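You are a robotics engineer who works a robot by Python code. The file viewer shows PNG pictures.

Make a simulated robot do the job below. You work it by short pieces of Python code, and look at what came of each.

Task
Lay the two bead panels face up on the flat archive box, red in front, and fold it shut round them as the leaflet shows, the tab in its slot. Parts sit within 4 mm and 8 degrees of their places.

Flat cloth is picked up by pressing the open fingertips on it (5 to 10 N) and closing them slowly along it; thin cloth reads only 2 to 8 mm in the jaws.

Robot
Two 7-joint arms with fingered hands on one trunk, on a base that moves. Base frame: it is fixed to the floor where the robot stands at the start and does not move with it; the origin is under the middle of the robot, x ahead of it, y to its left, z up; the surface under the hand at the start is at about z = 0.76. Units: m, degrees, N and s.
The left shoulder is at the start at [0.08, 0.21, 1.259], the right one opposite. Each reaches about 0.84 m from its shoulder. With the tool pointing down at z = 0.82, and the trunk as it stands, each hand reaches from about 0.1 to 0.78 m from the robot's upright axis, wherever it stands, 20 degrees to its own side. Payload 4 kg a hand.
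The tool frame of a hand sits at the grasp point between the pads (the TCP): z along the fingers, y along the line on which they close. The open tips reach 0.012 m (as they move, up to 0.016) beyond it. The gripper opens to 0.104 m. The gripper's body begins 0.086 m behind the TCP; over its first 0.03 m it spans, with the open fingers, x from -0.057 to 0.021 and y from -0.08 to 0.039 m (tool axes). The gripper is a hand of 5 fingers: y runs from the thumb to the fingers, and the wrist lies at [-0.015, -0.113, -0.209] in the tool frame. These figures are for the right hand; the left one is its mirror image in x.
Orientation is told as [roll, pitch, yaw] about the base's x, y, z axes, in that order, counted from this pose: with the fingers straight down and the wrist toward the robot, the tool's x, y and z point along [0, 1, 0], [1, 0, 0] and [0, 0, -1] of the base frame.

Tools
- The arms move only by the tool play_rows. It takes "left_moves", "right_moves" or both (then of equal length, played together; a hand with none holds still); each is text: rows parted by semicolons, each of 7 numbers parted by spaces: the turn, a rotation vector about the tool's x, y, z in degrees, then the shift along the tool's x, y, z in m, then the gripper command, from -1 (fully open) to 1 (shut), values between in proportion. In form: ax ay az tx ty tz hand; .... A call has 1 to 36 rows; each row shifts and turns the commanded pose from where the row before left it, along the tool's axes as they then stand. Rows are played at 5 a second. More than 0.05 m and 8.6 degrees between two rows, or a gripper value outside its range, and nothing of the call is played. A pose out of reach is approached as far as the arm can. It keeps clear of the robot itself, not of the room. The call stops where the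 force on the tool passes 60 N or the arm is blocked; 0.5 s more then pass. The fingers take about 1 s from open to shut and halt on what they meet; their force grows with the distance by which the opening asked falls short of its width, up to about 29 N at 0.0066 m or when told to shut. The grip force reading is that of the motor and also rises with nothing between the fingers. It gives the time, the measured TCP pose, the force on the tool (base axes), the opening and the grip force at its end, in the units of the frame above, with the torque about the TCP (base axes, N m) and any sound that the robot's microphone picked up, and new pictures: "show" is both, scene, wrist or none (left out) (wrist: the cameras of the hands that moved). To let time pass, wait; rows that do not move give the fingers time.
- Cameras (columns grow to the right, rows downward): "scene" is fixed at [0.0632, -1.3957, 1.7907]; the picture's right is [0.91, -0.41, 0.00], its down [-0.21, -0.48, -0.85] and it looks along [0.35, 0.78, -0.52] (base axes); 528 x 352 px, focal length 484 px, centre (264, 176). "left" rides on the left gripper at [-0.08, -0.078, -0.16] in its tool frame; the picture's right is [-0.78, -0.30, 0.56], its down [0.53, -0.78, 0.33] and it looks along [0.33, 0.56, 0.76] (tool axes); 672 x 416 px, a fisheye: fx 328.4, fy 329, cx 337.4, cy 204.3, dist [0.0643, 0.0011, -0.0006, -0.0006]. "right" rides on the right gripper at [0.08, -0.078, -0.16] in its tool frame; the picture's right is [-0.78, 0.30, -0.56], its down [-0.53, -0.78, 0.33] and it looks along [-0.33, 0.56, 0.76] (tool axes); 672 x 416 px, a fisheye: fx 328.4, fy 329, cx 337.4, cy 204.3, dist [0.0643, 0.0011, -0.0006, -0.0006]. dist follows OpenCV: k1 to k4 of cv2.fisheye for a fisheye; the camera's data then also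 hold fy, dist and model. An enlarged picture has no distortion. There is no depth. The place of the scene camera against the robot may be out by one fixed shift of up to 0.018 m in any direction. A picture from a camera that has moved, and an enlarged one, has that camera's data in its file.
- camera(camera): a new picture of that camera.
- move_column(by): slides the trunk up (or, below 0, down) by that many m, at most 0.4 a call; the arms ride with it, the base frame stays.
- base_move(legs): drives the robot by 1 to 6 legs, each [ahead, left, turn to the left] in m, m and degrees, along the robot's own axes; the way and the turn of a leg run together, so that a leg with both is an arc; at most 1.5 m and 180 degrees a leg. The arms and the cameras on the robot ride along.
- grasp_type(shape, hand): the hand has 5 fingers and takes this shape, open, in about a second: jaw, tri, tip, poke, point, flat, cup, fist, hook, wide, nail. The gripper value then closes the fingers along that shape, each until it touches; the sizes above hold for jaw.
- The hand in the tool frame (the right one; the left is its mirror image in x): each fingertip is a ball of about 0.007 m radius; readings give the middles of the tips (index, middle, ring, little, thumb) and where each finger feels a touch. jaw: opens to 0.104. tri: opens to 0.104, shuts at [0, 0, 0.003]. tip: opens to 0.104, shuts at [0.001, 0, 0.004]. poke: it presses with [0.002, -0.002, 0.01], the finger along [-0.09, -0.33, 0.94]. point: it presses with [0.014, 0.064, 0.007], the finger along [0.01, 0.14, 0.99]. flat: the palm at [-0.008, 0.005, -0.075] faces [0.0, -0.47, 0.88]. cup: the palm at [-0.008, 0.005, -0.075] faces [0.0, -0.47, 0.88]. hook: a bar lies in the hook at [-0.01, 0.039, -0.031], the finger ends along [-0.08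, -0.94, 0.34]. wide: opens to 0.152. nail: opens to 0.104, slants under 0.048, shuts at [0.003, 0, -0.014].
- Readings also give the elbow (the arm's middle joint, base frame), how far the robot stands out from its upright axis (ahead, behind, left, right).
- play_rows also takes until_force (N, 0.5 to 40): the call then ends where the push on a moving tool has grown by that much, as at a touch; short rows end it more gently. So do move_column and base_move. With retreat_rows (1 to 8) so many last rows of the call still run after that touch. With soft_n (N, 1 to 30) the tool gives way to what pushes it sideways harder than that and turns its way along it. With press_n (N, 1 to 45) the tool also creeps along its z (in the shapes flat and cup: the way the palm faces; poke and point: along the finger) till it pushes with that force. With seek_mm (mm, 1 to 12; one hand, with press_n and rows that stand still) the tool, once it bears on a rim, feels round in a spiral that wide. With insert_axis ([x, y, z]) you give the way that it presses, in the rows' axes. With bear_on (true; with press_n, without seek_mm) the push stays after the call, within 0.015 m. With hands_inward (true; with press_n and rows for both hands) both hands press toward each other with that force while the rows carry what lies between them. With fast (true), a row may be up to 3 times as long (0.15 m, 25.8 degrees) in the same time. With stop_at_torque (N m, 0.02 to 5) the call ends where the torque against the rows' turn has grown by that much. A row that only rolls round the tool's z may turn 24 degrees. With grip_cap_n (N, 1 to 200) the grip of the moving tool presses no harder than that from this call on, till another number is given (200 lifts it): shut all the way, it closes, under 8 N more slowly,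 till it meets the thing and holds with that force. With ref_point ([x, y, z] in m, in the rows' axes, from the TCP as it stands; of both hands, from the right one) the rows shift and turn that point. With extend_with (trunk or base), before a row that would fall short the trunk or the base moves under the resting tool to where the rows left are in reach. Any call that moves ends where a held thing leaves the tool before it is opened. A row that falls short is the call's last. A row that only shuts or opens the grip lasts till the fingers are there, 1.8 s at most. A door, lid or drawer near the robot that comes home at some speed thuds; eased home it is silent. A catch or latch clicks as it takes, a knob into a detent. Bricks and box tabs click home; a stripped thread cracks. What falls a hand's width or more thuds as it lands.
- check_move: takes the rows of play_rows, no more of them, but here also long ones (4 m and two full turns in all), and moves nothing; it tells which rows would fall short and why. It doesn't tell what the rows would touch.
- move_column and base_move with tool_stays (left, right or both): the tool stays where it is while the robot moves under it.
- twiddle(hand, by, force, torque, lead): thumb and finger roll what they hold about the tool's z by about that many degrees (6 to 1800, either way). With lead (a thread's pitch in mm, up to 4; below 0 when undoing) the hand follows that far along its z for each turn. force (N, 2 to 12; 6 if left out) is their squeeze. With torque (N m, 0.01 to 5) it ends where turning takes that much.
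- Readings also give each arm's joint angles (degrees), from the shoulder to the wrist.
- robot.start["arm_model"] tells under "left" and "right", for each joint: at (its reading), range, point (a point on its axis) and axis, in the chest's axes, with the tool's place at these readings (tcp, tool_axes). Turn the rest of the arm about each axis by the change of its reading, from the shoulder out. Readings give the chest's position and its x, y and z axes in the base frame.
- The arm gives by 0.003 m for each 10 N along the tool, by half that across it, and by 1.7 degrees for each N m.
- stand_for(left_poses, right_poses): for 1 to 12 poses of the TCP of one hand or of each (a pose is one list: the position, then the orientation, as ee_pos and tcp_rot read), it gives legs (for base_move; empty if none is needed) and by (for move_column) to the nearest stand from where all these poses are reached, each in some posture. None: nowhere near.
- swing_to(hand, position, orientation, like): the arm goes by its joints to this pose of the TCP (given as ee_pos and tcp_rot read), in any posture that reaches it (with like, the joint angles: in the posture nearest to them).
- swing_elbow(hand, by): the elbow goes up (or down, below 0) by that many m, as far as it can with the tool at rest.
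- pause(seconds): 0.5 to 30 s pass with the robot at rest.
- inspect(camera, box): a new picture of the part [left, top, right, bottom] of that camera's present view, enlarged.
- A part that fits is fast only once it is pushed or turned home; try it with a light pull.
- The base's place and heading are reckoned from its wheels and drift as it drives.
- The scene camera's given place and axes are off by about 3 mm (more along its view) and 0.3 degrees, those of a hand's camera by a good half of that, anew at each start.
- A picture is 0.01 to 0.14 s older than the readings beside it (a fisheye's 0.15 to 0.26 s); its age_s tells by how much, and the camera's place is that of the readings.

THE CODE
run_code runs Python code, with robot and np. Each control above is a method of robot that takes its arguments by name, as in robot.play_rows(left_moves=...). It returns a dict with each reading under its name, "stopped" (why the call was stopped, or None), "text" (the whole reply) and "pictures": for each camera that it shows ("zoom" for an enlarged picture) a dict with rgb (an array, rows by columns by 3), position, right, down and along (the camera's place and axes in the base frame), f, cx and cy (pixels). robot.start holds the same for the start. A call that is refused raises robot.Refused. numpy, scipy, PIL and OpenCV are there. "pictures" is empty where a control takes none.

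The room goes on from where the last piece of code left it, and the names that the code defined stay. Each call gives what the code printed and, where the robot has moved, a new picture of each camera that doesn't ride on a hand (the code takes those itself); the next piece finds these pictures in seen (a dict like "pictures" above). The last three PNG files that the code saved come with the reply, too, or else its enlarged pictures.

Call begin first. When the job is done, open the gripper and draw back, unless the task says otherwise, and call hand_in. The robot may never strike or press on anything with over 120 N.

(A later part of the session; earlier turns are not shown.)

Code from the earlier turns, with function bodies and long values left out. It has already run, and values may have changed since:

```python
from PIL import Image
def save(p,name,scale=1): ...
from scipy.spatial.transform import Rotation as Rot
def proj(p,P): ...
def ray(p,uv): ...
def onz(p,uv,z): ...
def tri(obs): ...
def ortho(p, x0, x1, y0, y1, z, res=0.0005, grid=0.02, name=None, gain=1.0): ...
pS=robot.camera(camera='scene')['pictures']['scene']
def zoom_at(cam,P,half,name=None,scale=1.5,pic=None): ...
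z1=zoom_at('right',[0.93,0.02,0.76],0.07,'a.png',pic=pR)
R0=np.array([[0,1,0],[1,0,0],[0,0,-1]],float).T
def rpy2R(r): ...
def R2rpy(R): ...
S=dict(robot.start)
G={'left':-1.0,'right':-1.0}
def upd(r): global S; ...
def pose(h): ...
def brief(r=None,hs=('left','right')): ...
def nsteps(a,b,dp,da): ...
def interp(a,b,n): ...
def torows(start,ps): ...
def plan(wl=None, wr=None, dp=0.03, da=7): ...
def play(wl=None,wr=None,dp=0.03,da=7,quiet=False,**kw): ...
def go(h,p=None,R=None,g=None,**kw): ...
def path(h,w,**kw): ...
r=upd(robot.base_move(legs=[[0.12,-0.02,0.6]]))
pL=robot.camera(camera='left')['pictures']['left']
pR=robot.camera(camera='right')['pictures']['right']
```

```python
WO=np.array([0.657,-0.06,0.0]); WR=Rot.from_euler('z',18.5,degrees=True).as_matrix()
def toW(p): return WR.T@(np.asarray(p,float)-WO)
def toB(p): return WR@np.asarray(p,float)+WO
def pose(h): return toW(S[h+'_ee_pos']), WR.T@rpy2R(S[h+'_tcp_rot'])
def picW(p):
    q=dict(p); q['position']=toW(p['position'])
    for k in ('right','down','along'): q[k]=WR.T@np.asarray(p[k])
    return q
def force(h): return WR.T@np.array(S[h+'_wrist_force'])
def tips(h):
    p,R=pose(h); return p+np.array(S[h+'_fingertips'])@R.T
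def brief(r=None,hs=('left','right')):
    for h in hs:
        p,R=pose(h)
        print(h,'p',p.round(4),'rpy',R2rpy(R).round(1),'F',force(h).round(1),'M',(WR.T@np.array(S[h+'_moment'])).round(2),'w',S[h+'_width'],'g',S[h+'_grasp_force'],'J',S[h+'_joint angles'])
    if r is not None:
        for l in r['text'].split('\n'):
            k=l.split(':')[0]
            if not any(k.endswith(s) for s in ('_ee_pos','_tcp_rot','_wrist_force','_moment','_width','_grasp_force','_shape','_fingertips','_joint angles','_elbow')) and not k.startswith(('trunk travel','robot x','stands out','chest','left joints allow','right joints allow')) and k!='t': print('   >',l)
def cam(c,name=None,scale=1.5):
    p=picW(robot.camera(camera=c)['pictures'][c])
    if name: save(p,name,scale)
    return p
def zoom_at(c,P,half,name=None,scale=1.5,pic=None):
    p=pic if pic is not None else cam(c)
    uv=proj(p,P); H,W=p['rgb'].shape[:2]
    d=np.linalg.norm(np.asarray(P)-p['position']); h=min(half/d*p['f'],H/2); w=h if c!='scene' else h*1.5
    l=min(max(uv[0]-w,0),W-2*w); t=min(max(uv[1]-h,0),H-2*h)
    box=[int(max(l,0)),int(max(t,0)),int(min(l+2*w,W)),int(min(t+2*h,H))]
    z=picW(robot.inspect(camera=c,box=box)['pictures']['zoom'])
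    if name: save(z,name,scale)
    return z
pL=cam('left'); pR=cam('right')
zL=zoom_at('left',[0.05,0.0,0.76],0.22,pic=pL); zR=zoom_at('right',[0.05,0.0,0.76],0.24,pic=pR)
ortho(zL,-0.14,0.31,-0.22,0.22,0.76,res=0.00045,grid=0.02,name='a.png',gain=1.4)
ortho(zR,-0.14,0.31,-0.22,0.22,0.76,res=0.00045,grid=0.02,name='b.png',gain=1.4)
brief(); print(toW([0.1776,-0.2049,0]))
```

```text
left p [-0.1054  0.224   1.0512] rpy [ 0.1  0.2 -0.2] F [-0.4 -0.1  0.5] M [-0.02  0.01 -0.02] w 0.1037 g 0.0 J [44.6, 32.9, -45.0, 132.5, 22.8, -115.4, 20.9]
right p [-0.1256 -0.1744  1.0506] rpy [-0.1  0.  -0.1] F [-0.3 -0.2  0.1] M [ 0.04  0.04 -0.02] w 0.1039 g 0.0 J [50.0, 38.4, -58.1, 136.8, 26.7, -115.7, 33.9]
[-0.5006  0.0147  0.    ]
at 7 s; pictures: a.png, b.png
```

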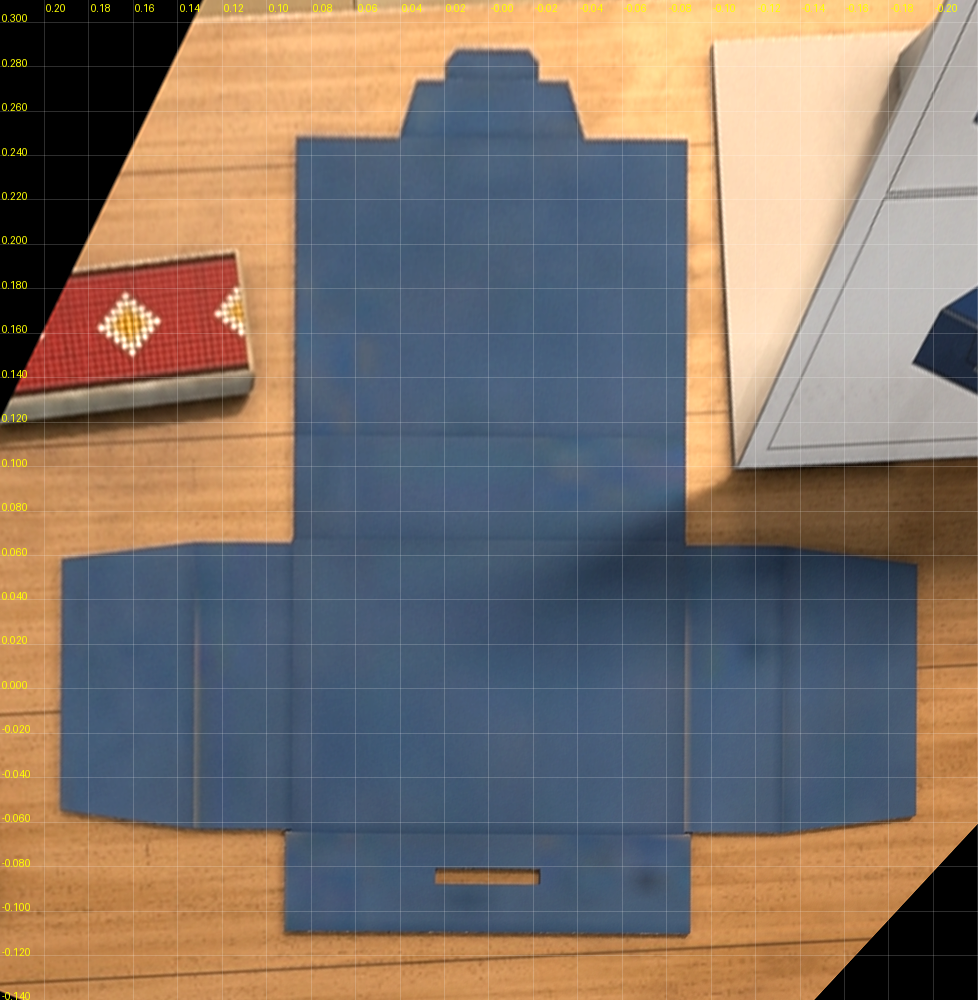

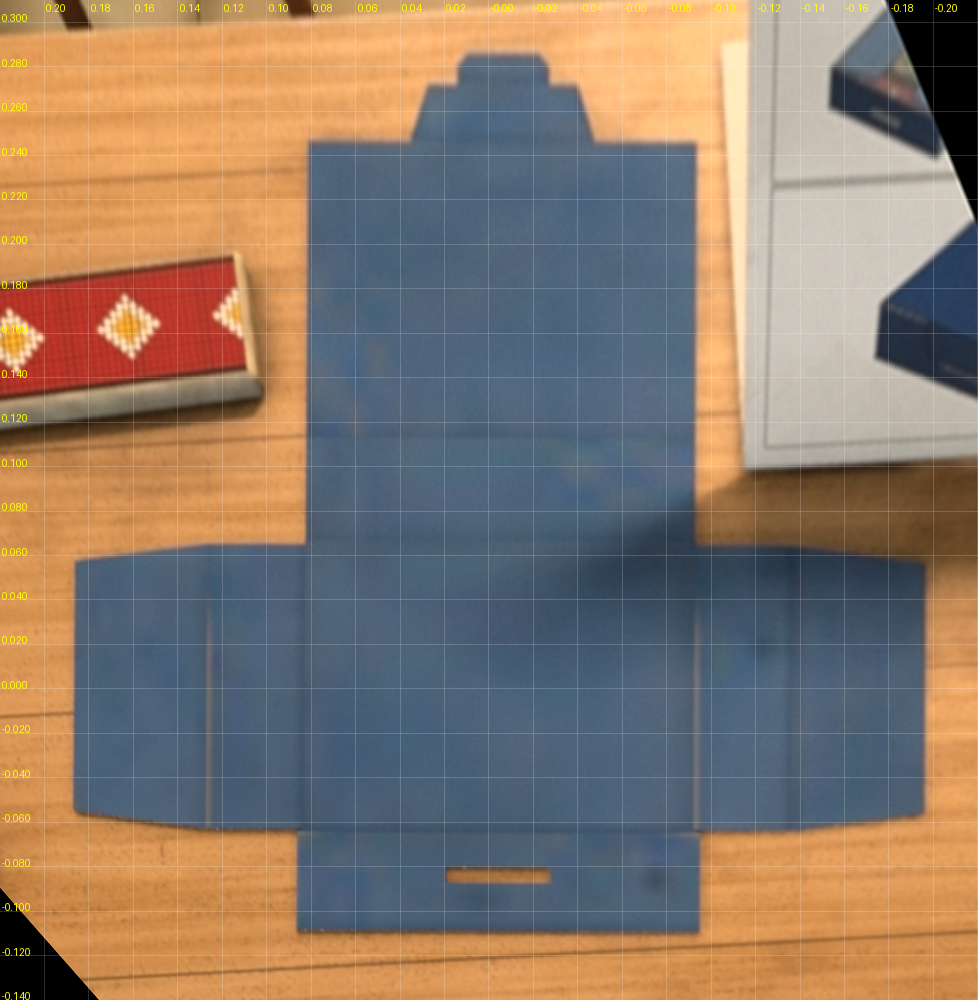

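```python
def zbox(c,box,name=None,scale=1.5):
    z=picW(robot.inspect(camera=c,box=box)['pictures']['zoom'])
    if name: save(z,name,scale)
    return z
z2=zbox('right',[375,65,455,145],'a.png')
z3=zbox('right',[420,100,490,170],'b.png')
z5=zbox('right',[290,75,360,145],'c.png')
```

```text
at 7 s; pictures: a.png, b.png, c.png
```

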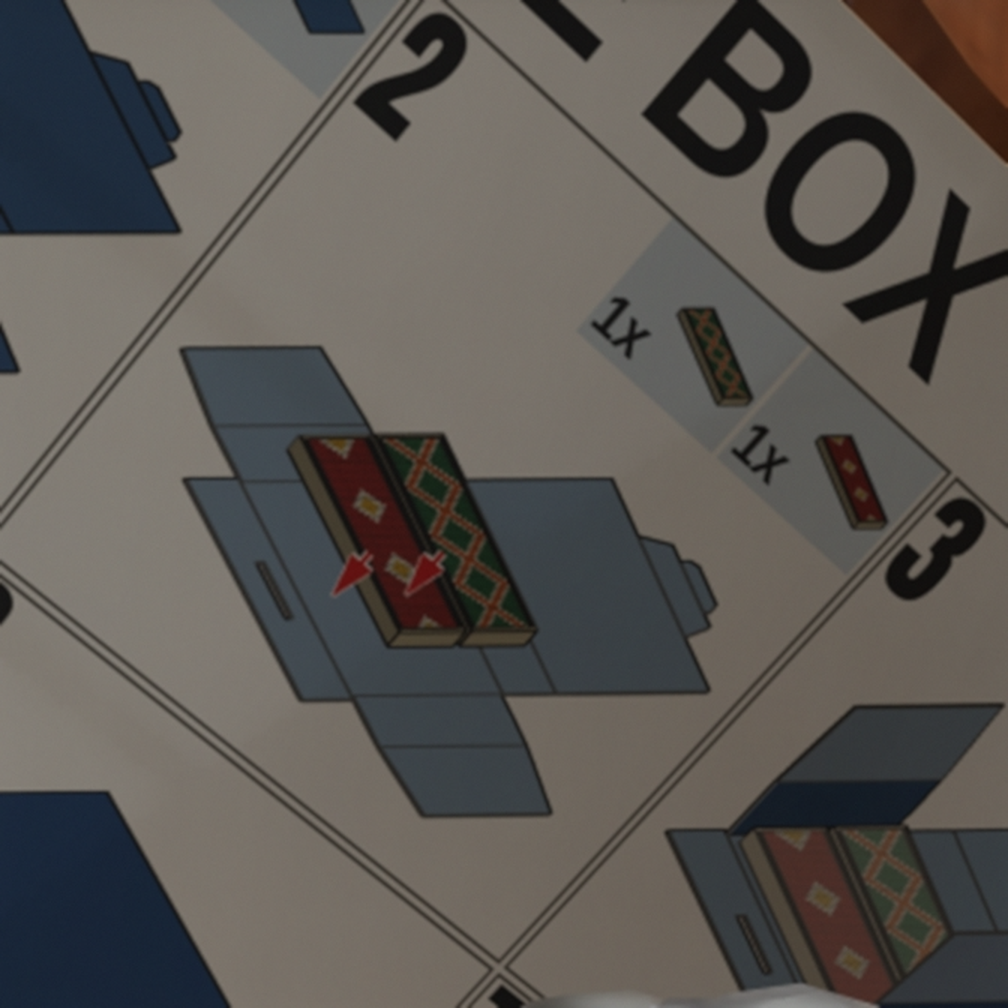

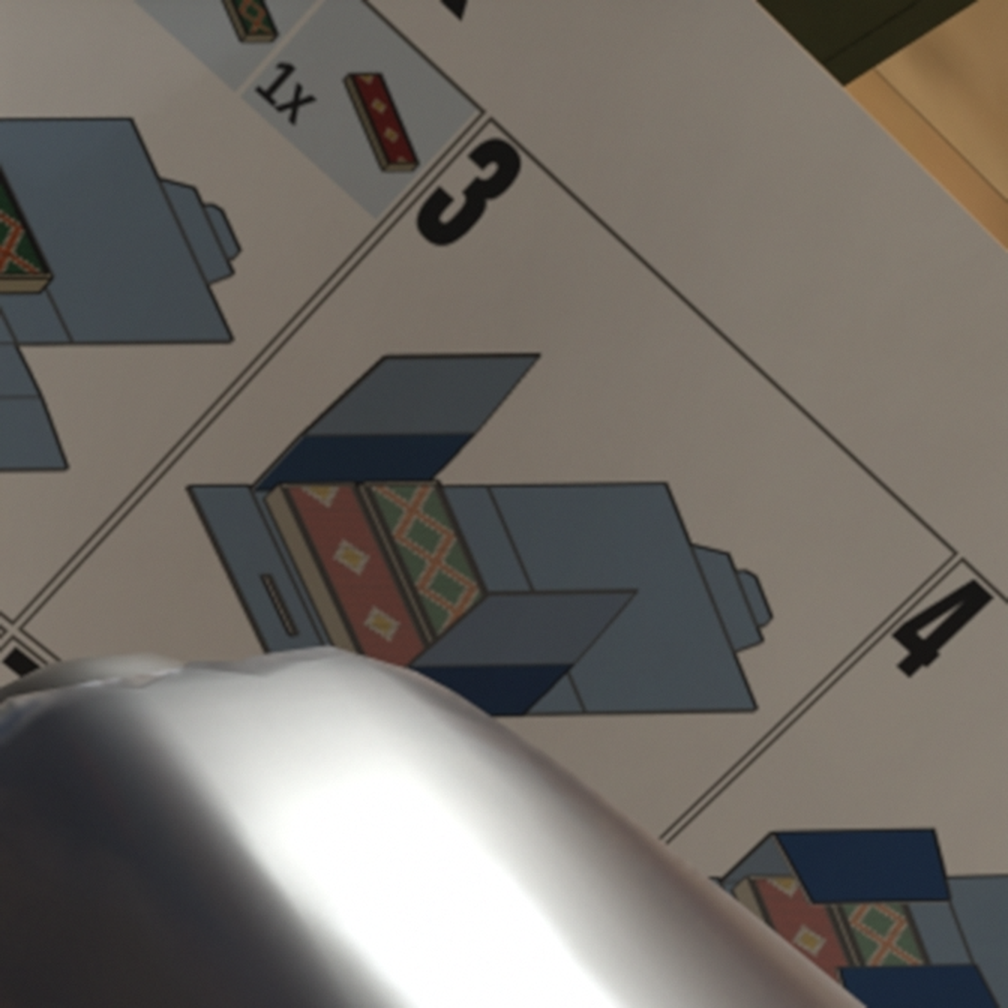

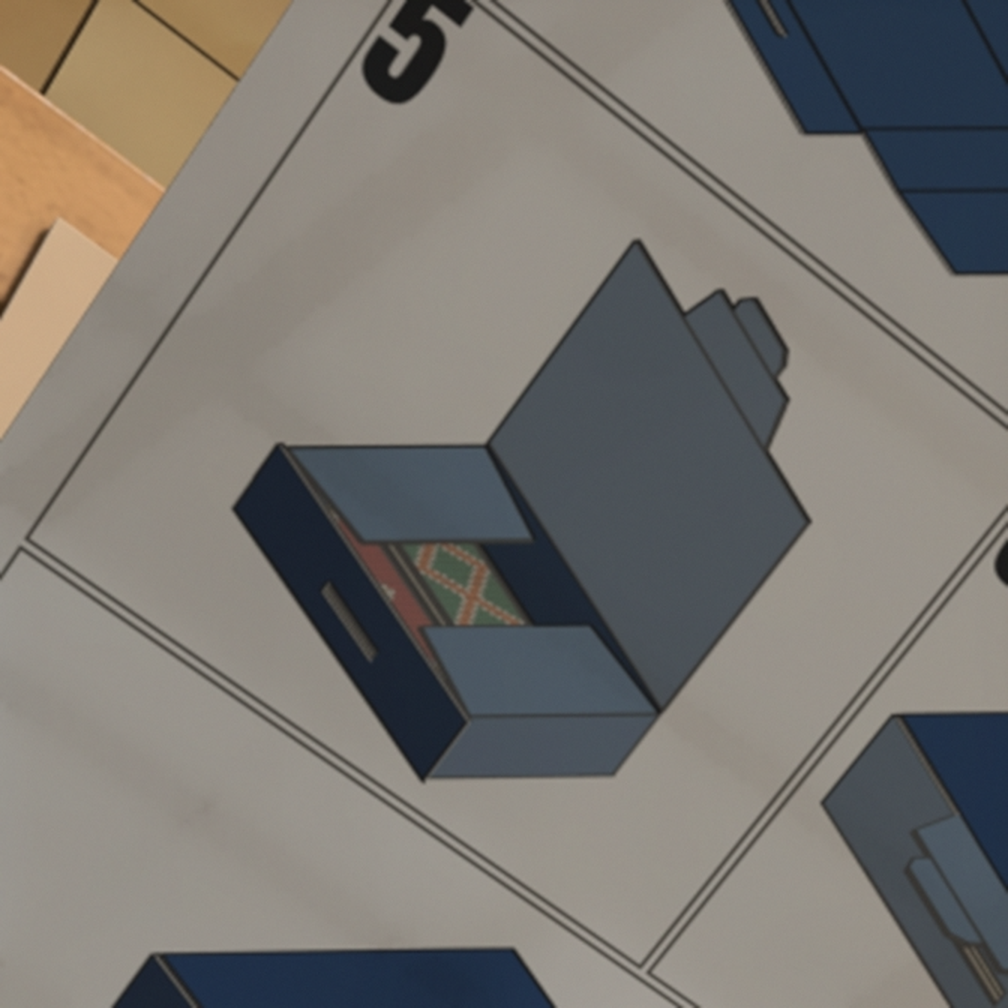

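```python
zr=zoom_at('left',[0.16,0.19,0.76],0.11,pic=pL); zr2=zoom_at('right',[0.16,0.19,0.76],0.11,pic=pR)
A=ortho(zr,0.08,0.22,0.09,0.29,0.765,res=0.0002,grid=0.02,gain=1.3)
B=ortho(zr2,0.08,0.22,0.09,0.29,0.765,res=0.0002,grid=0.02,gain=1.3)
def stack(ims,name,horiz=False):
    if horiz:
        I=Image.new('RGB',(sum(i.width for i in ims),max(i.height for i in ims))); x=0
        for i in ims: I.paste(i,(x,0)); x+=i.width
    else:
        I=Image.new('RGB',(max(i.width for i in ims),sum(i.height for i in ims))); y=0
        for i in ims: I.paste(i,(0,y)); y+=i.height
    I.save(name)
stack([A,B],'a.png')
go('left',[-0.04,0.30,0.98],R0)
go('right',[-0.08,-0.20,0.98],R0)
pL=cam('left','b.png'); pR=cam('right','c.png')
```

```text
left p [-0.0399  0.3001  0.9815] rpy [ 0.   0.2 -0.2] F [ 1.7 -0.   0. ] M [0.01 0.01 0.05] w 0.1037 g 0.0 J [55.4, 25.6, -43.7, 114.0, 22.7, -93.8, 0.8]
right p [-0.083  -0.2002  0.9809] rpy [-0.1  0.  -0.1] F [-0.  -0.3  0.2] M [ 0.02 -0.01 -0.01] w 0.1039 g 0.0 J [65.0, 25.7, -70.2, 125.5, 17.1, -95.5, 19.1]
at 10 s; pictures: scene, a.png, b.png, c.png
```

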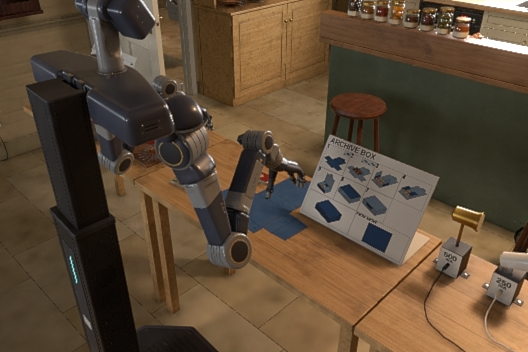

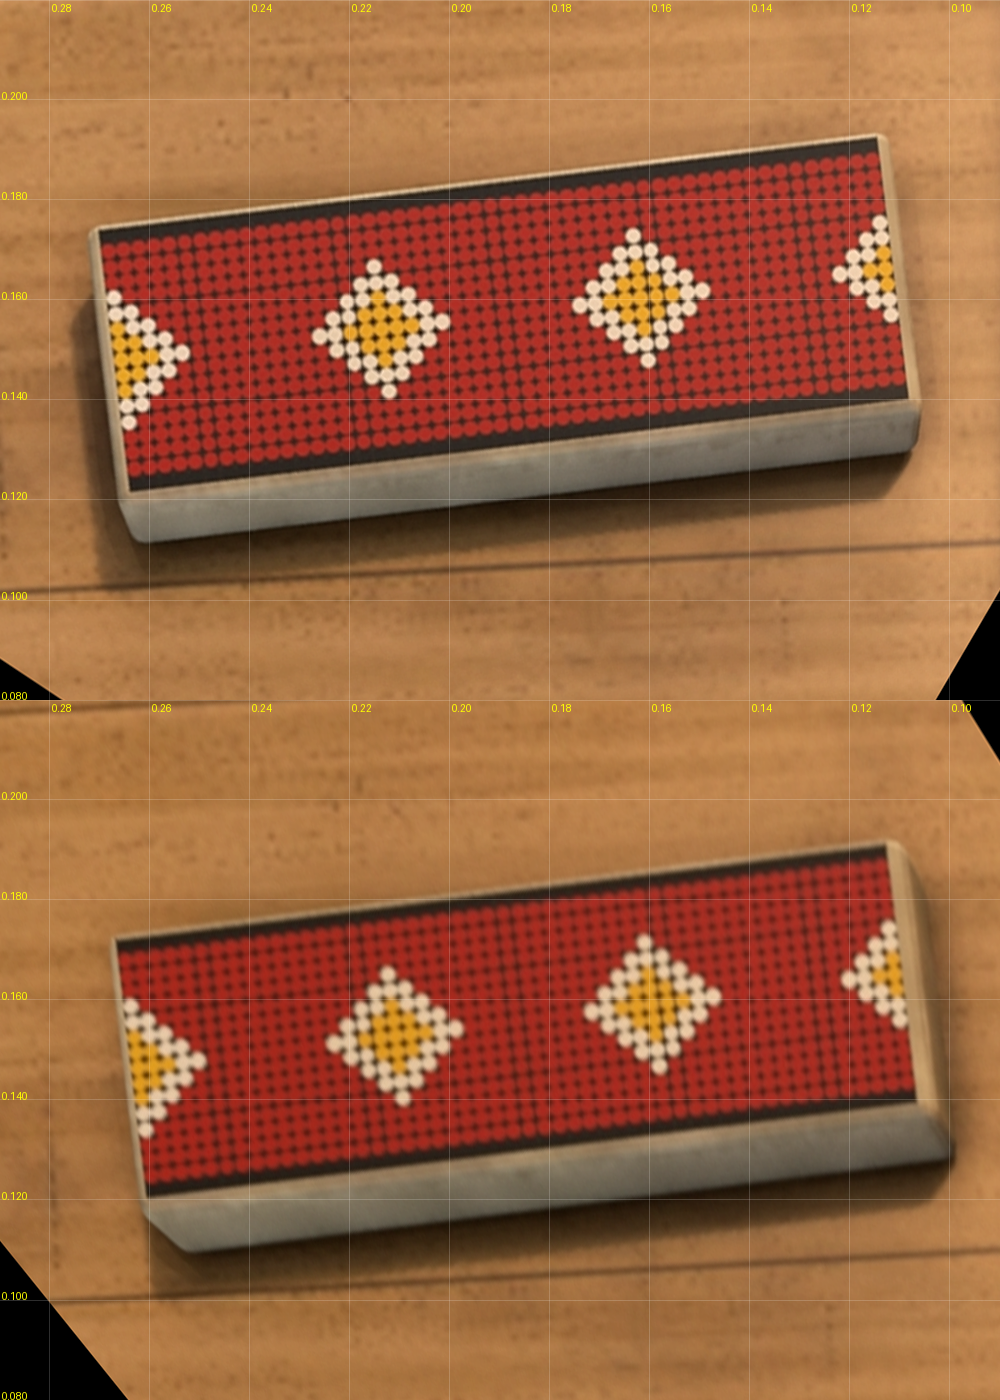

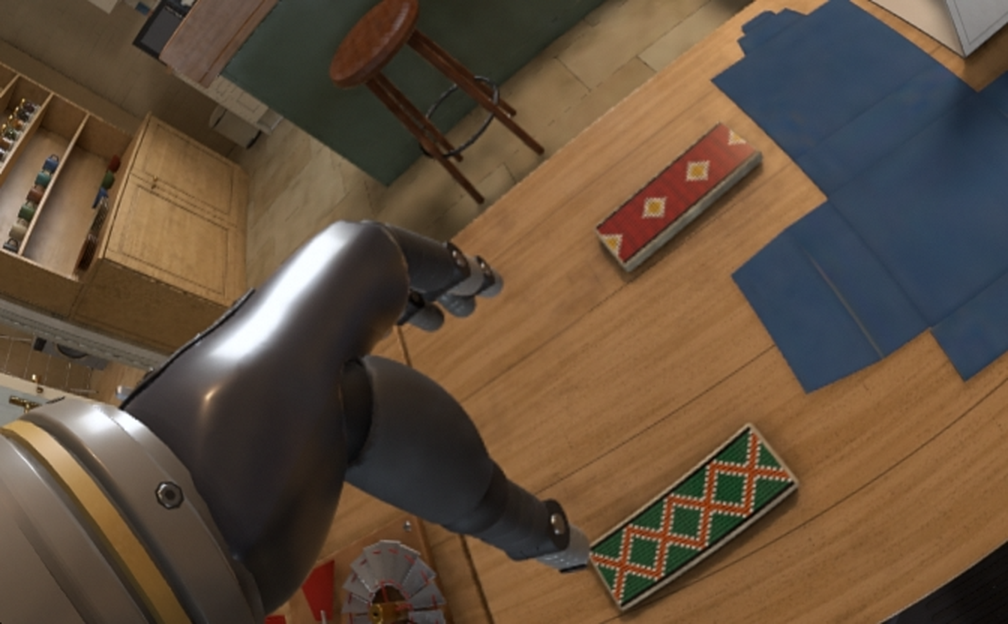

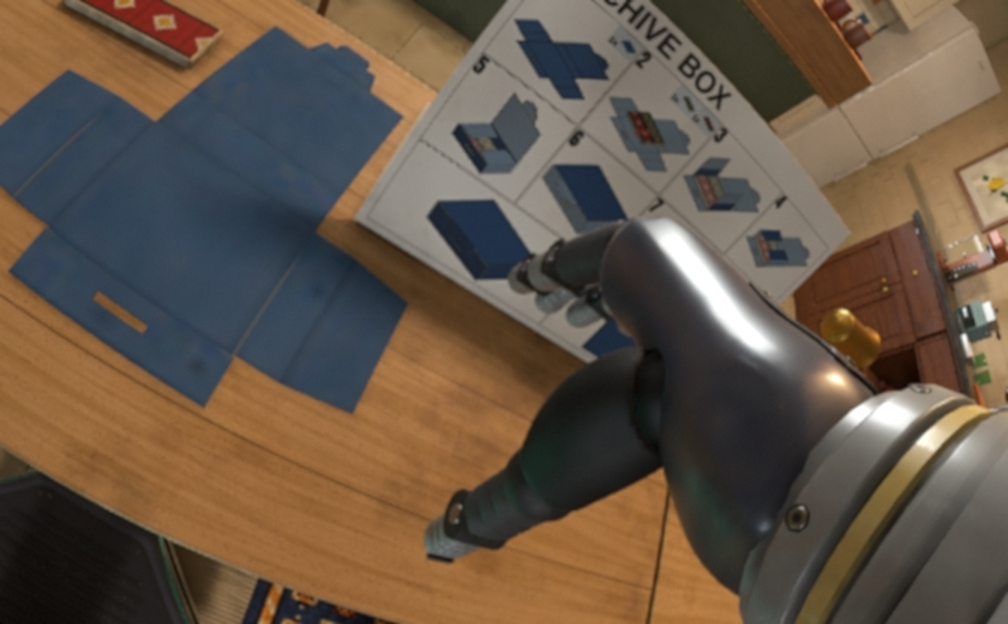

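```python
z3=zbox('right',[445,90,515,160],'a.png')
r=upd(robot.grasp_type(shape='nail',hand='right')); G['right']=-1
print(r['right_fingertips'],r['right_width'])
for g in [-0.5,-0.2,0.0,0.15,0.3,0.5,0.7,0.85,1.0]:
    r=go('right',g=g,quiet=True); r=go('right',g=g,quiet=True)
    print(g,r['right_width'],r['right_grasp_force'],r['right_fingertips'])
r=go('right',g=0.3)
p=cam('right'); zbox('right',[260,120,460,320],'b.png')
```

```text
[[-0.0001, 0.058, 0.0012], [-0.0087, -0.0043, -0.0429], [-0.0246, -0.0075, -0.051], [-0.0361, -0.009, -0.0555], [0.0004, -0.0588, 0.0027]] 0.0978
-0.5 0.0802 0.1 [[0.0006, 0.0462, 0.0038], [-0.009, -0.0037, -0.0467], [-0.0246, -0.0072, -0.0551], [-0.0374, -0.0083, -0.0622], [0.0003, -0.0461, 0.0024]]
-0.2 0.0626 0.0 [[-0.0001, 0.038, -0.0032], [-0.0094, -0.0042, -0.0471], [-0.0251, -0.0062, -0.0557], [-0.0374, -0.0083, -0.0622], [-0.0002, -0.039, -0.0033]]
0.0 0.0524 0.1 [[-0.0005, 0.0329, -0.0114], [-0.0094, -0.0042, -0.0471], [-0.0251, -0.0062, -0.0557], [-0.0362, -0.0085, -0.0624], [-0.0002, -0.0341, -0.0122]]
0.15 0.0444 0.0 [[0.0014, 0.029, -0.0142], [-0.0094, -0.0042, -0.0471], [-0.0252, -0.0069, -0.0558], [-0.0376, -0.008, -0.0626], [0.0015, -0.0298, -0.0152]]
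0.3 0.0369 0.1 [[0.0022, 0.0251, -0.0136], [-0.0094, -0.0042, -0.0471], [-0.0251, -0.0071, -0.0551], [-0.0367, -0.0081, -0.0619], [0.0015, -0.0262, -0.0154]]
0.5 0.0262 0.0 [[0.0023, 0.0199, -0.0146], [-0.0094, -0.0042, -0.0471], [-0.0252, -0.0065, -0.0559], [-0.0366, -0.0081, -0.0614], [0.0023, -0.021, -0.0155]]
0.7 0.0152 0.0 [[0.0028, 0.0153, -0.0132], [-0.0094, -0.0042, -0.0471], [-0.0248, -0.0069, -0.0554], [-0.0351, -0.0081, -0.0622], [0.002, -0.0159, -0.0151]]
0.85 0.0066 0.0 [[0.0033, 0.0108, -0.0142], [-0.0094, -0.0041, -0.0469], [-0.0254, -0.0066, -0.0544], [-0.037, -0.0083, -0.0616], [0.0021, -0.0119, -0.0146]]
1.0 0.0002 29.1 [[0.0033, 0.0039, -0.0149], [-0.0078, -0.0049, -0.0556], [-0.0235, -0.0073, -0.0628], [-0.0351, -0.0071, -0.0687], [0.0026, -0.0053, -0.0151]]
right p [-0.0833 -0.1998  0.9813] rpy [-0.1 -0.1 -0.1] F [ 0.   0.  -0.5] M [-0.01  0.01  0.01] w 0.036 g 0.1 J [65.0, 25.6, -70.2, 125.6, 17.0, -95.5, 19.1]
   > left_mean force: [-0.44, -0.14, 0.04]
   > right_mean force: [-0.27, -0.11, -0.1]
at 26 s; pictures: scene, a.png, b.png
```

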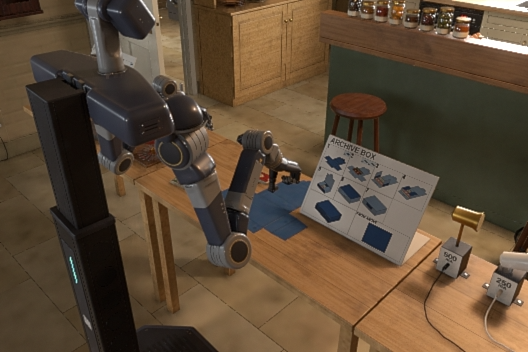

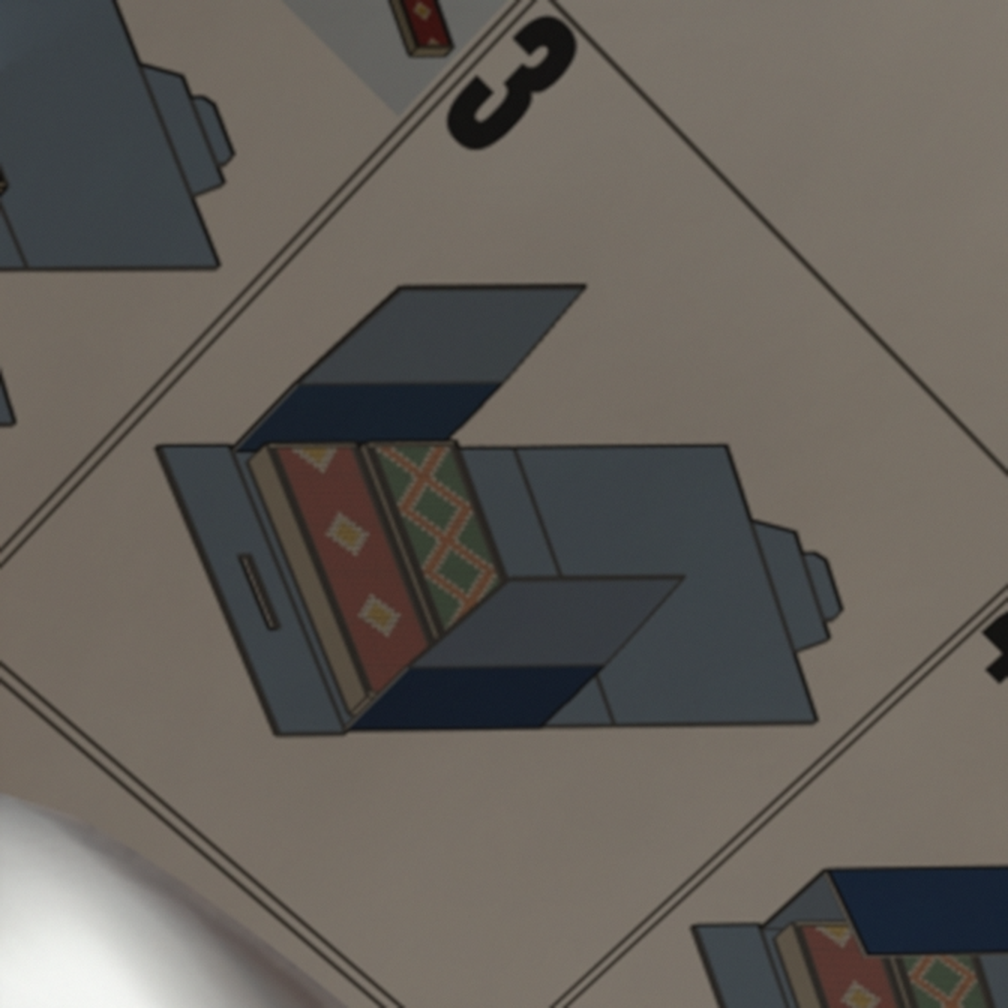

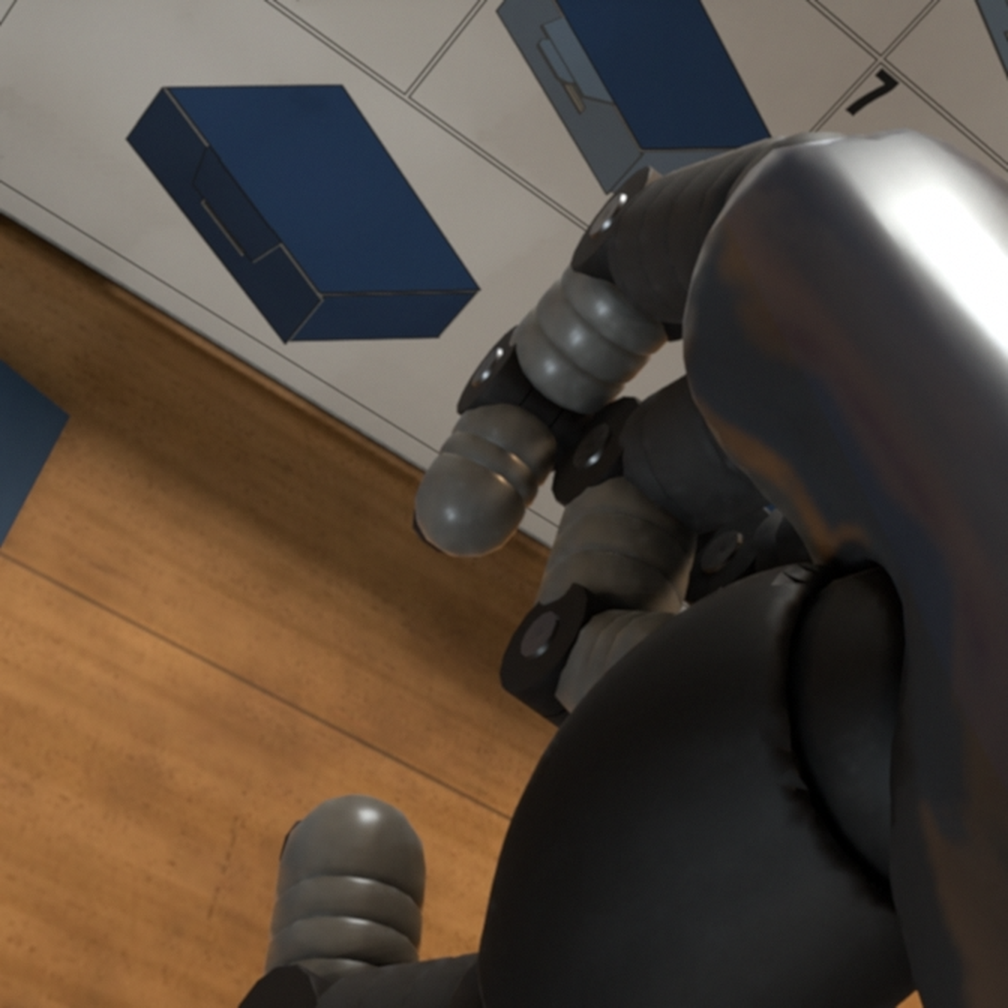

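```python
go('right',[-0.14,-0.20,0.79],R0,g=0.3)
r=go('right',[-0.14,-0.20,0.73],R0,dp=0.003,until_force=2.0)
print(tips('right'))
r=upd(robot.pause(seconds=0.6)); brief(r,['right'])
go('right',[-0.14,-0.20,0.80],R0,g=-1)
r=upd(robot.grasp_type(shape='jaw',hand='right'))
go('right',[-0.14,-0.20,0.78],R0,g=-1)
r=go('right',[-0.14,-0.20,0.74],R0,dp=0.002,until_force=2.0)
print(tips('right'))
r=upd(robot.pause(seconds=0.6)); brief(r,['right'])
go('right',[-0.14,-0.20,0.85],R0,g=-1)
```

```text
right p [-0.1406 -0.199   0.7871] rpy [-0.1  0.   0. ] F [ 0.1  0.3 -0.1] M [ 0.02  0.   -0.01] w 0.0363 g 0.0 J [100.5, 43.2, -137.9, 109.5, -1.4, -50.1, 52.8]
right p [-0.1387 -0.2009  0.7539] rpy [-0.1  0.  -0.1] F [-1.2 -0.   0.5] M [ 0.01 -0.03 -0.02] w 0.0363 g 0.1 J [91.5, 46.4, -139.5, 102.7, -5.9, -45.7, 66.2]
   > right_touch: [[0.0049, 0.0217, -0.0057], -, -, -, -]
   > stopped in row 14 (right hand): the force on the tool changed by as much as was asked; the commanded pose now lies on the row's line, as far along as the tool got
[[-0.1134 -0.1999  0.7683]
 [-0.142  -0.209   0.8014]
 [-0.146  -0.226   0.8088]
 [-0.1469 -0.2379  0.8155]
 [-0.1644 -0.1985  0.7689]]
right p [-0.1386 -0.2008  0.7539] rpy [-0.1  0.  -0.1] F [-0.3 -0.2  1. ] M [ 0.02 -0.02  0.06] w 0.0363 g 0.0 J [91.5, 46.4, -139.5, 102.7, -5.9, -45.7, 66.1]
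   > left_mean force: [-0.2, -0.17, 0.19]
   > right_mean force: [-0.57, -0.25, 0.84]
   > right_touch: [[0.0057, 0.023, -0.0061], -, -, -, -]
right p [-0.1399 -0.1979  0.7981] rpy [0.2 0.4 0.2] F [ 1.1 -0.5 -1.1] M [ 0.02  0.02 -0.01] w 0.0929 g 0.0 J [90.6, 50.7, -136.6, 111.5, 0.0, -51.4, 63.5]
right p [-0.1416 -0.2015  0.7826] rpy [-0.1 -0.2 -0. ] F [ 0.3 -0.2 -0.1] M [-0.03 -0.03  0.  ] w 0.1027 g 0.0 J [92.1, 49.1, -138.6, 108.3, -3.7, -48.7, 64.9]
right p [-0.1399 -0.2007  0.7712] rpy [-0.1 -0.3 -0. ] F [ 0.  -0.5  1.6] M [-0.01 -0.08 -0.04] w 0.1027 g 0.1 J [92.1, 48.0, -139.2, 106.4, -4.9, -47.6, 65.3]
   > right_touch: [-, [-0.0086, 0.0625, 0.0115], -, -, -]
   > stopped in row 8 (right hand): the force on the tool changed by as much as was asked; the commanded pose now lies on the row's line, as far along as the tool got
[[-0.0841 -0.1941  0.767 ]
 [-0.0809 -0.2115  0.7677]
 [-0.0806 -0.2271  0.7717]
 [-0.0823 -0.2436  0.7909]
 [-0.1994 -0.2004  0.7689]]
right p [-0.1399 -0.2003  0.7711] rpy [-0.1 -0.3 -0. ] F [ 0.5 -0.5  0.6] M [-0.02 -0.06 -0.05] w 0.1027 g 0.2 J [92.2, 47.9, -139.2, 106.3, -5.1, -47.6, 65.3]
   > left_mean force: [-0.36, -0.17, -0.08]
   > right_mean force: [0.15, -0.42, 1.01]
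   > right_touch: [-, [-0.0085, 0.0613, 0.011], -, -, -]
right p [-0.1417 -0.2014  0.8513] rpy [ 0.4  0.  -0.2] F [-0.  -0.4  0.1] M [0.02 0.03 0.  ] w 0.1027 g 0.1 J [90.2, 55.0, -131.5, 120.7, 6.4, -58.0, 61.0]
at 38 s; pictures: scene
```

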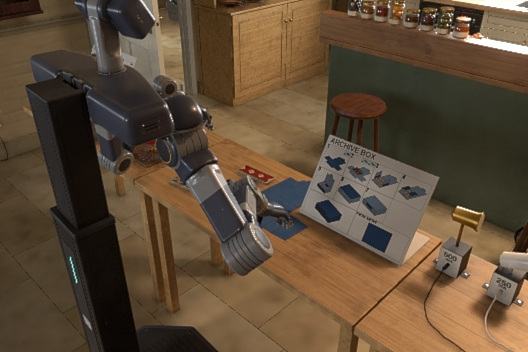

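```python
def Ry(yaw,pitch=0,roll=0): return rpy2R([roll,pitch,yaw])
views=[]
def grab(c):
    robot.pause(seconds=0.5)
    p=cam(c); z=zoom_at(c,[0.03,0,0.76],0.25,pic=p)
    views.append((c,p,z))
go('right',[-0.12,-0.28,0.95],R0,quiet=True)
for P,yaw in [((-0.04,0.14,0.95),0),((-0.02,0.12,0.93),-40),((0.0,0.12,0.90),-80),((0.06,0.16,0.98),-80),((-0.08,0.08,0.98),-30),((0.03,0.08,0.88),-10)]:
    go('left',P,Ry(yaw)); grab('left')
go('left',[-0.08,0.28,0.95],R0,quiet=True)
for P,yaw in [((-0.05,-0.14,0.95),0),((-0.03,-0.12,0.93),40),((-0.01,-0.12,0.90),80),((0.02,-0.12,1.0),80),((-0.08,-0.08,0.98),30),((0.0,-0.06,0.88),10)]:
    go('right',P,Ry(yaw)); grab('right')
go('right',[-0.10,-0.22,0.93],R0,quiet=True)
ims=[Image.fromarray(v[1]['rgb']).resize((448,277)) for v in views]
I=Image.new('RGB',(448*3,277*4))
for i,m in enumerate(ims): I.paste(m,(448*(i%3),277*(i//3)))
I.save('a.png')
```

```text
left p [-0.0402  0.1407  0.949 ] rpy [ 0.1  0.1 -0.2] F [-0.7  0.1 -0.2] M [0.01 0.02 0.  ] w 0.1037 g 0.0 J [33.2, 21.3, -55.5, 113.3, 2.3, -91.4, 26.5]
left p [-0.0191  0.1197  0.9293] rpy [  0.2   0.  -39.8] F [-0.9 -0.7  0. ] M [ 0.01 -0.03 -0.01] w 0.1037 g 0.1 J [39.5, 28.7, -55.5, 101.7, 35.2, -80.3, -13.5]
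left p [0.0008 0.1204 0.9032] rpy [ -0.   -0.3 -80.1] F [-0.5 -0.   0.4] M [ 0.03 -0.02  0.01] w 0.1037 g 0.1 J [34.7, 42.7, -55.0, 77.5, 66.4, -82.8, -58.0]
left p [0.0611 0.1584 0.9807] rpy [  0.   -0.2 -80. ] F [ 0.5 -0.3 -0.1] M [0.02 0.   0.  ] w 0.1037 g 0.1 J [29.7, 57.9, -47.2, 64.7, 74.0, -89.5, -60.5]
left p [-0.0837  0.0805  0.9773] rpy [  0.    0.  -29.7] F [-0.3  0.4  0.1] M [ 0.01  0.01 -0.02] w 0.1037 g 0.0 J [36.8, 27.9, -63.5, 119.1, 22.8, -91.5, 11.9]
left p [0.0332 0.0799 0.8792] rpy [  0.3   0.1 -10.2] F [-0.5 -0.8  0.3] M [ 0.02 -0.04  0.01] w 0.1037 g 0.1 J [24.4, 31.8, -59.6, 88.8, 10.3, -71.8, 29.0]
right p [-0.0491 -0.1382  0.9504] rpy [-0.1  0.  -0.1] F [-0.3  0.5 -0.1] M [0.   0.   0.01] w 0.1027 g 0.0 J [53.5, 67.1, -100.7, 116.4, 30.6, -76.1, 68.7]
right p [-0.0303 -0.1203  0.9299] rpy [ 0.3 -0.1 40.3] F [-0.4 -0.1  0.3] M [-0.02 -0.    0.03] w 0.1027 g 0.2 J [55.2, 77.9, -106.9, 103.6, 63.4, -40.7, 17.4]
right p [-0.011  -0.1192  0.8995] rpy [ 0.  -0.1 80. ] F [ 0.5 -0.8 -0.3] M [ 0.01 -0.01  0.04] w 0.1027 g 0.0 J [47.5, 72.3, -100.3, 79.5, 106.1, -53.3, -58.8]
right p [ 0.0183 -0.122   1.0002] rpy [ 0.  -0.1 79.9] F [-0.  -0.1  0.6] M [ 0.02  0.03 -0.04] w 0.1027 g 0.0 J [44.1, 83.1, -91.7, 77.4, 113.2, -62.6, -54.7]
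right p [-0.0754 -0.0785  0.979 ] rpy [-0.3  0.1 29.8] F [ 0.2 -0.2 -0.1] M [-0.02  0.01  0.  ] w 0.1027 g 0.1 J [48.0, 88.4, -106.3, 118.9, 49.3, -52.0, 56.3]
right p [-0.0017 -0.0574  0.8824] rpy [ 0.1  0.2 10.1] F [-0.1 -0.8 -0.4] M [ 0.01 -0.   -0.02] w 0.1027 g 0.0 J [33.7, 71.1, -109.7, 96.3, 30.9, -58.3, 74.6]
at 70 s; pictures: scene, a.png
```

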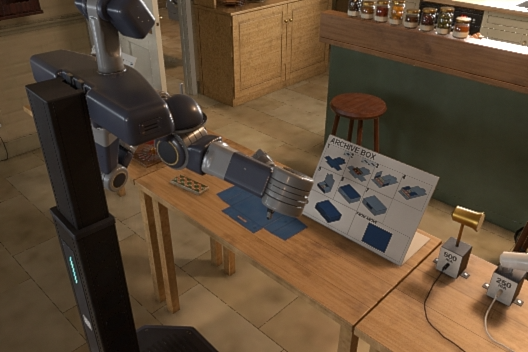

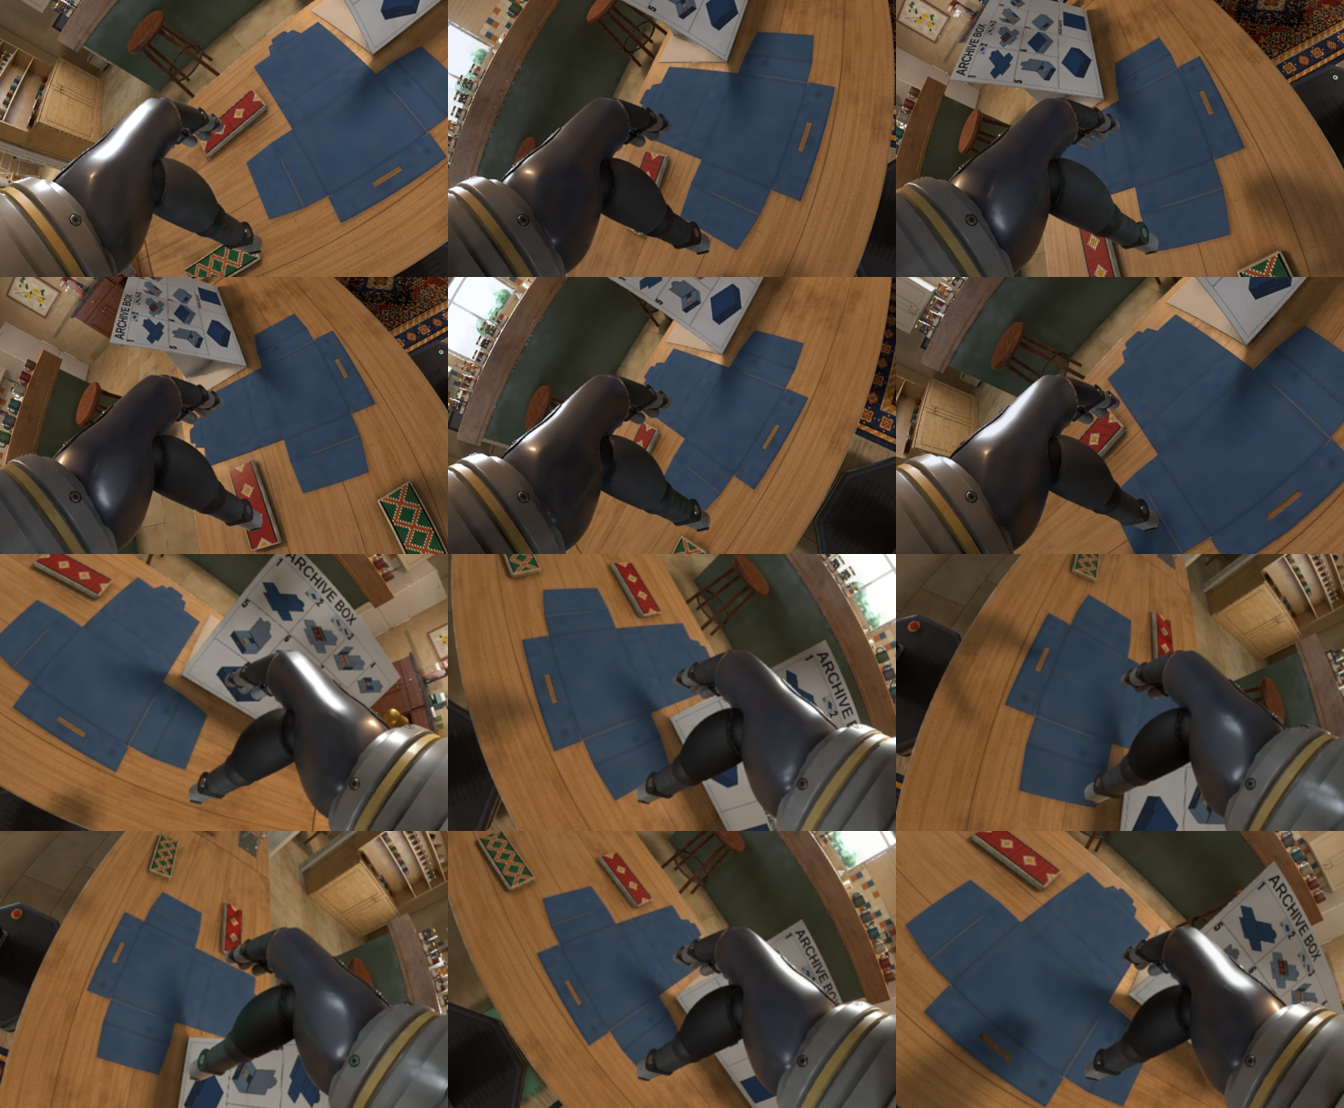

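```python
from scipy.optimize import least_squares
from scipy.ndimage import map_coordinates
names=['Ls','b','Uf','af','al','Ul','Ut','Ue','tw','S1','S2','sw']
d0=dict(Ls=0.192,b=0.0645,Uf=0.111,af=0.091,al=0.088,Ul=0.246,Ut=0.271,Ue=0.285,tw=0.0205,S1=0.081,S2=0.0875,sw=0.0235)
# edge: (axis, sign of position, param, outward sign, range)
E=[(1,1,'Ls',1,(-.045,.045)),(1,-1,'Ls',-1,(-.045,.045)),(0,-1,'Uf',-1,(-.08,.08)),(1,1,'af',1,(-.103,-.073)),(1,-1,'af',-1,(-.103,-.073)),
(1,1,'al',1,(.075,.235)),(1,-1,'al',-1,(.075,.235)),(0,1,'Ul',1,(.05,.08)),(0,1,'Ul',1,(-.08,-.05)),(0,1,'Ue',1,(-.01,.01)),(0,1,'Ut',1,(.026,.03)),(0,1,'Ut',1,(-.03,-.026)),
(0,1,'b',1,(.098,.126)),(0,1,'b',1,(-.126,-.098)),(0,-1,'b',-1,(.098,.126)),(0,-1,'b',-1,(-.126,-.098))]
def edgepts(p,box=(0,0,0),d=d0,span=0.008):
    im=p['rgb'].astype(float); c=(im[...,2]-im[...,0]); H,W=c.shape; out=[]
    Rb=Rot.from_euler('z',box[2]).as_matrix(); 
    for ei,(ax,sg,nm,o,(lo,hi)) in enumerate(E):
        for t in np.linspace(lo,hi,max(2,int((hi-lo)/0.008))):
            s=np.linspace(-span,span,81); P=np.zeros((81,3)); P[:,ax]=sg*d[nm]+o*s; P[:,1-ax]=t
            P=P@Rb.T+[box[0],box[1],0.761]
            uv=proj(p,P)
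            if uv.min()<2 or uv[:,0].max()>W-3 or uv[:,1].max()>H-3: continue
            v=map_coordinates(c,[uv[:,1]-0.5,uv[:,0]-0.5],order=1)
            a=v[:8].mean(); b=v[-8:].mean()
            if a<18 or b>-40: continue
            k=np.where(v<(a+b)/2)[0][0]
            if k<8 or k>72: continue
            f=(v[k-1]-(a+b)/2)/(v[k-1]-v[k]); out.append((ei,uv[k-1]*(1-f)+uv[k]*f))
    return out
obs=[]
for i,(c,p,z) in enumerate(views):
    e=edgepts(z); 
    A=np.array([z['right'],z['down'],z['along']]).T
    obs.append((c,z['position'],A,np.array([A.T@ray(z,uv) for _,uv in e]),np.array([k for k,_ in e])))
    print(len(e),end=' ')
def resid(x,full=False):
    box=x[:3]; d=dict(zip(names,x[3:15])); cl={'left':x[15:21],'right':x[21:27]}; th=x[27]; res=[]
    Rb=Rot.from_euler('z',box[2]).as_matrix()
    for c,pos,A,D,ei in obs:
        A2=A@Rot.from_rotvec(cl[c][:3]).as_matrix(); p2=pos+A@cl[c][3:]
        p2=Rb.T@(p2-[box[0],box[1],0]); dd=D@A2.T@Rb
        ax=np.array([E[k][0] for k in ei]); sg=np.array([E[k][1] for k in ei]); o=np.array([E[k][3] for k in ei]); val=np.array([d[E[k][2]] for k in ei])
        P=p2+dd*((0.76+th-p2[2])/dd[:,2])[:,None]
        res.append((P[np.arange(len(ax)),ax]-sg*val)*o)
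    if full: return res
    return np.concatenate(res+[x[15:18]/0.004*0.0005,x[18:21]/0.002*0.0005,x[21:24]/0.004*0.0005,x[24:27]/0.002*0.0005,(x[3:15]-x0[3:15])*0.01,[(th-0.0012)*2]])
x0=np.r_[0,0,0,[d0[n] for n in names],np.zeros(12),0.0012]
s=least_squares(resid,x0,loss='soft_l1',f_scale=0.0006,x_scale=0.001)
x=s.x; print('\nbox',x[:2],np.degrees(x[2]),dict(zip(names,x[3:15].round(4))),x[27])
print('L',np.degrees(x[15:18]),x[18:21],'R',np.degrees(x[21:24]),x[24:27])
print([round(float(np.std(r))*1000,2) for r in resid(x0,True)]); print([round(float(np.std(r))*1000,2) for r in resid(x,True)])
```

```text
110 92 69 99 87 101 76 60 64 86 86 83 
box [ 0.0001 -0.0015] -0.2348368576811351 {'Ls': np.float64(0.1921), 'b': np.float64(0.0647), 'Uf': np.float64(0.1102), 'af': np.float64(0.091), 'al': np.float64(0.0881), 'Ul': np.float64(0.2472), 'Ut': np.float64(0.2731), 'Ue': np.float64(0.2874), 'tw': np.float64(0.0205), 'S1': np.float64(0.081), 'S2': np.float64(0.0875), 'sw': np.float64(0.0235)} 0.0012205299909695722
L [-0.2031 -0.3928 -0.0249] [ 0.0035 -0.0035  0.0009] R [-0.0712  0.1048  0.0684] [-0.0012 -0.0012 -0.0032]
[1.78, 1.44, 1.16, 1.2, 1.12, 1.1, 2.68, 2.61, 1.42, 1.62, 2.39, 2.94]
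[0.51, 1.2, 0.31, 0.77, 0.98, 0.64, 0.26, 0.57, 0.6, 0.55, 0.39, 0.53]
at 70 s; pictures: none, as the robot has not moved
```

```python
print([round(float(np.abs(p['along']-z['along']).max()),4) for c,p,z in views])
CAL={'left':x[15:21].copy(),'right':x[21:27].copy()}
def fix(p,c):
    if c not in CAL: return p
    A=np.array([p['right'],p['down'],p['along']]).T; A2=A@Rot.from_rotvec(CAL[c][:3]).as_matrix()
    q=dict(p); q['position']=p['position']+A@CAL[c][3:]; q['right'],q['down'],q['along']=A2.T
    return q
def cam(c,name=None,scale=1.5):
    p=fix(picW(robot.camera(camera=c)['pictures'][c]),c)
    if name: save(p,name,scale)
    return p
def zbox(c,box,name=None,scale=1.5):
    z=fix(picW(robot.inspect(camera=c,box=box)['pictures']['zoom']),c)
    if name: save(z,name,scale)
    return z
def zoom_at(c,P,half,name=None,scale=1.5,pic=None):
    p=pic if pic is not None else cam(c)
    uv=proj(p,P); H,W=p['rgb'].shape[:2]
    d=np.linalg.norm(np.asarray(P)-p['position']); h=min(half/d*p['f'],H/2); w=h if c!='scene' else h*1.5
    l=min(max(uv[0]-w,0),W-2*w); t=min(max(uv[1]-h,0),H-2*h)
    return zbox(c,[int(max(l,0)),int(max(t,0)),int(min(l+2*w,W)),int(min(t+2*h,H))],name,scale)
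ortho(fix(views[5][2],'left'),-0.12,0.30,-0.2,0.2,0.7612,res=0.0004,grid=0.02,name='a.png',gain=1.6)
go('left',[-0.04,0.34,0.93],Ry(0))
robot.pause(seconds=0.5)
pL=cam('left')
zg=zoom_at('left',[-0.09,0.30,0.77],0.12,pic=pL); zr=zoom_at('left',[0.15,0.19,0.77],0.11,pic=pL)
ortho(zg,-0.16,-0.02,0.20,0.40,0.775,res=0.0002,grid=0.02,gain=1.3,name='b.png')
ortho(zr,0.08,0.22,0.09,0.29,0.775,res=0.0002,grid=0.02,gain=1.3,name='c.png')
```

```text
[0.0, 0.0, 0.0, 0.0, 0.0, 0.0, 0.0, 0.0, 0.0, 0.0, 0.0, 0.0]
left p [-0.0387  0.3392  0.9293] rpy [0.  0.  0.1] F [-0.7  0.   0.7] M [-0.01  0.    0.01] w 0.1037 g 0.1 J [66.8, 20.8, -49.5, 107.2, 23.9, -83.2, -8.4]
at 72 s; pictures: scene, a.png, b.png, c.png
```

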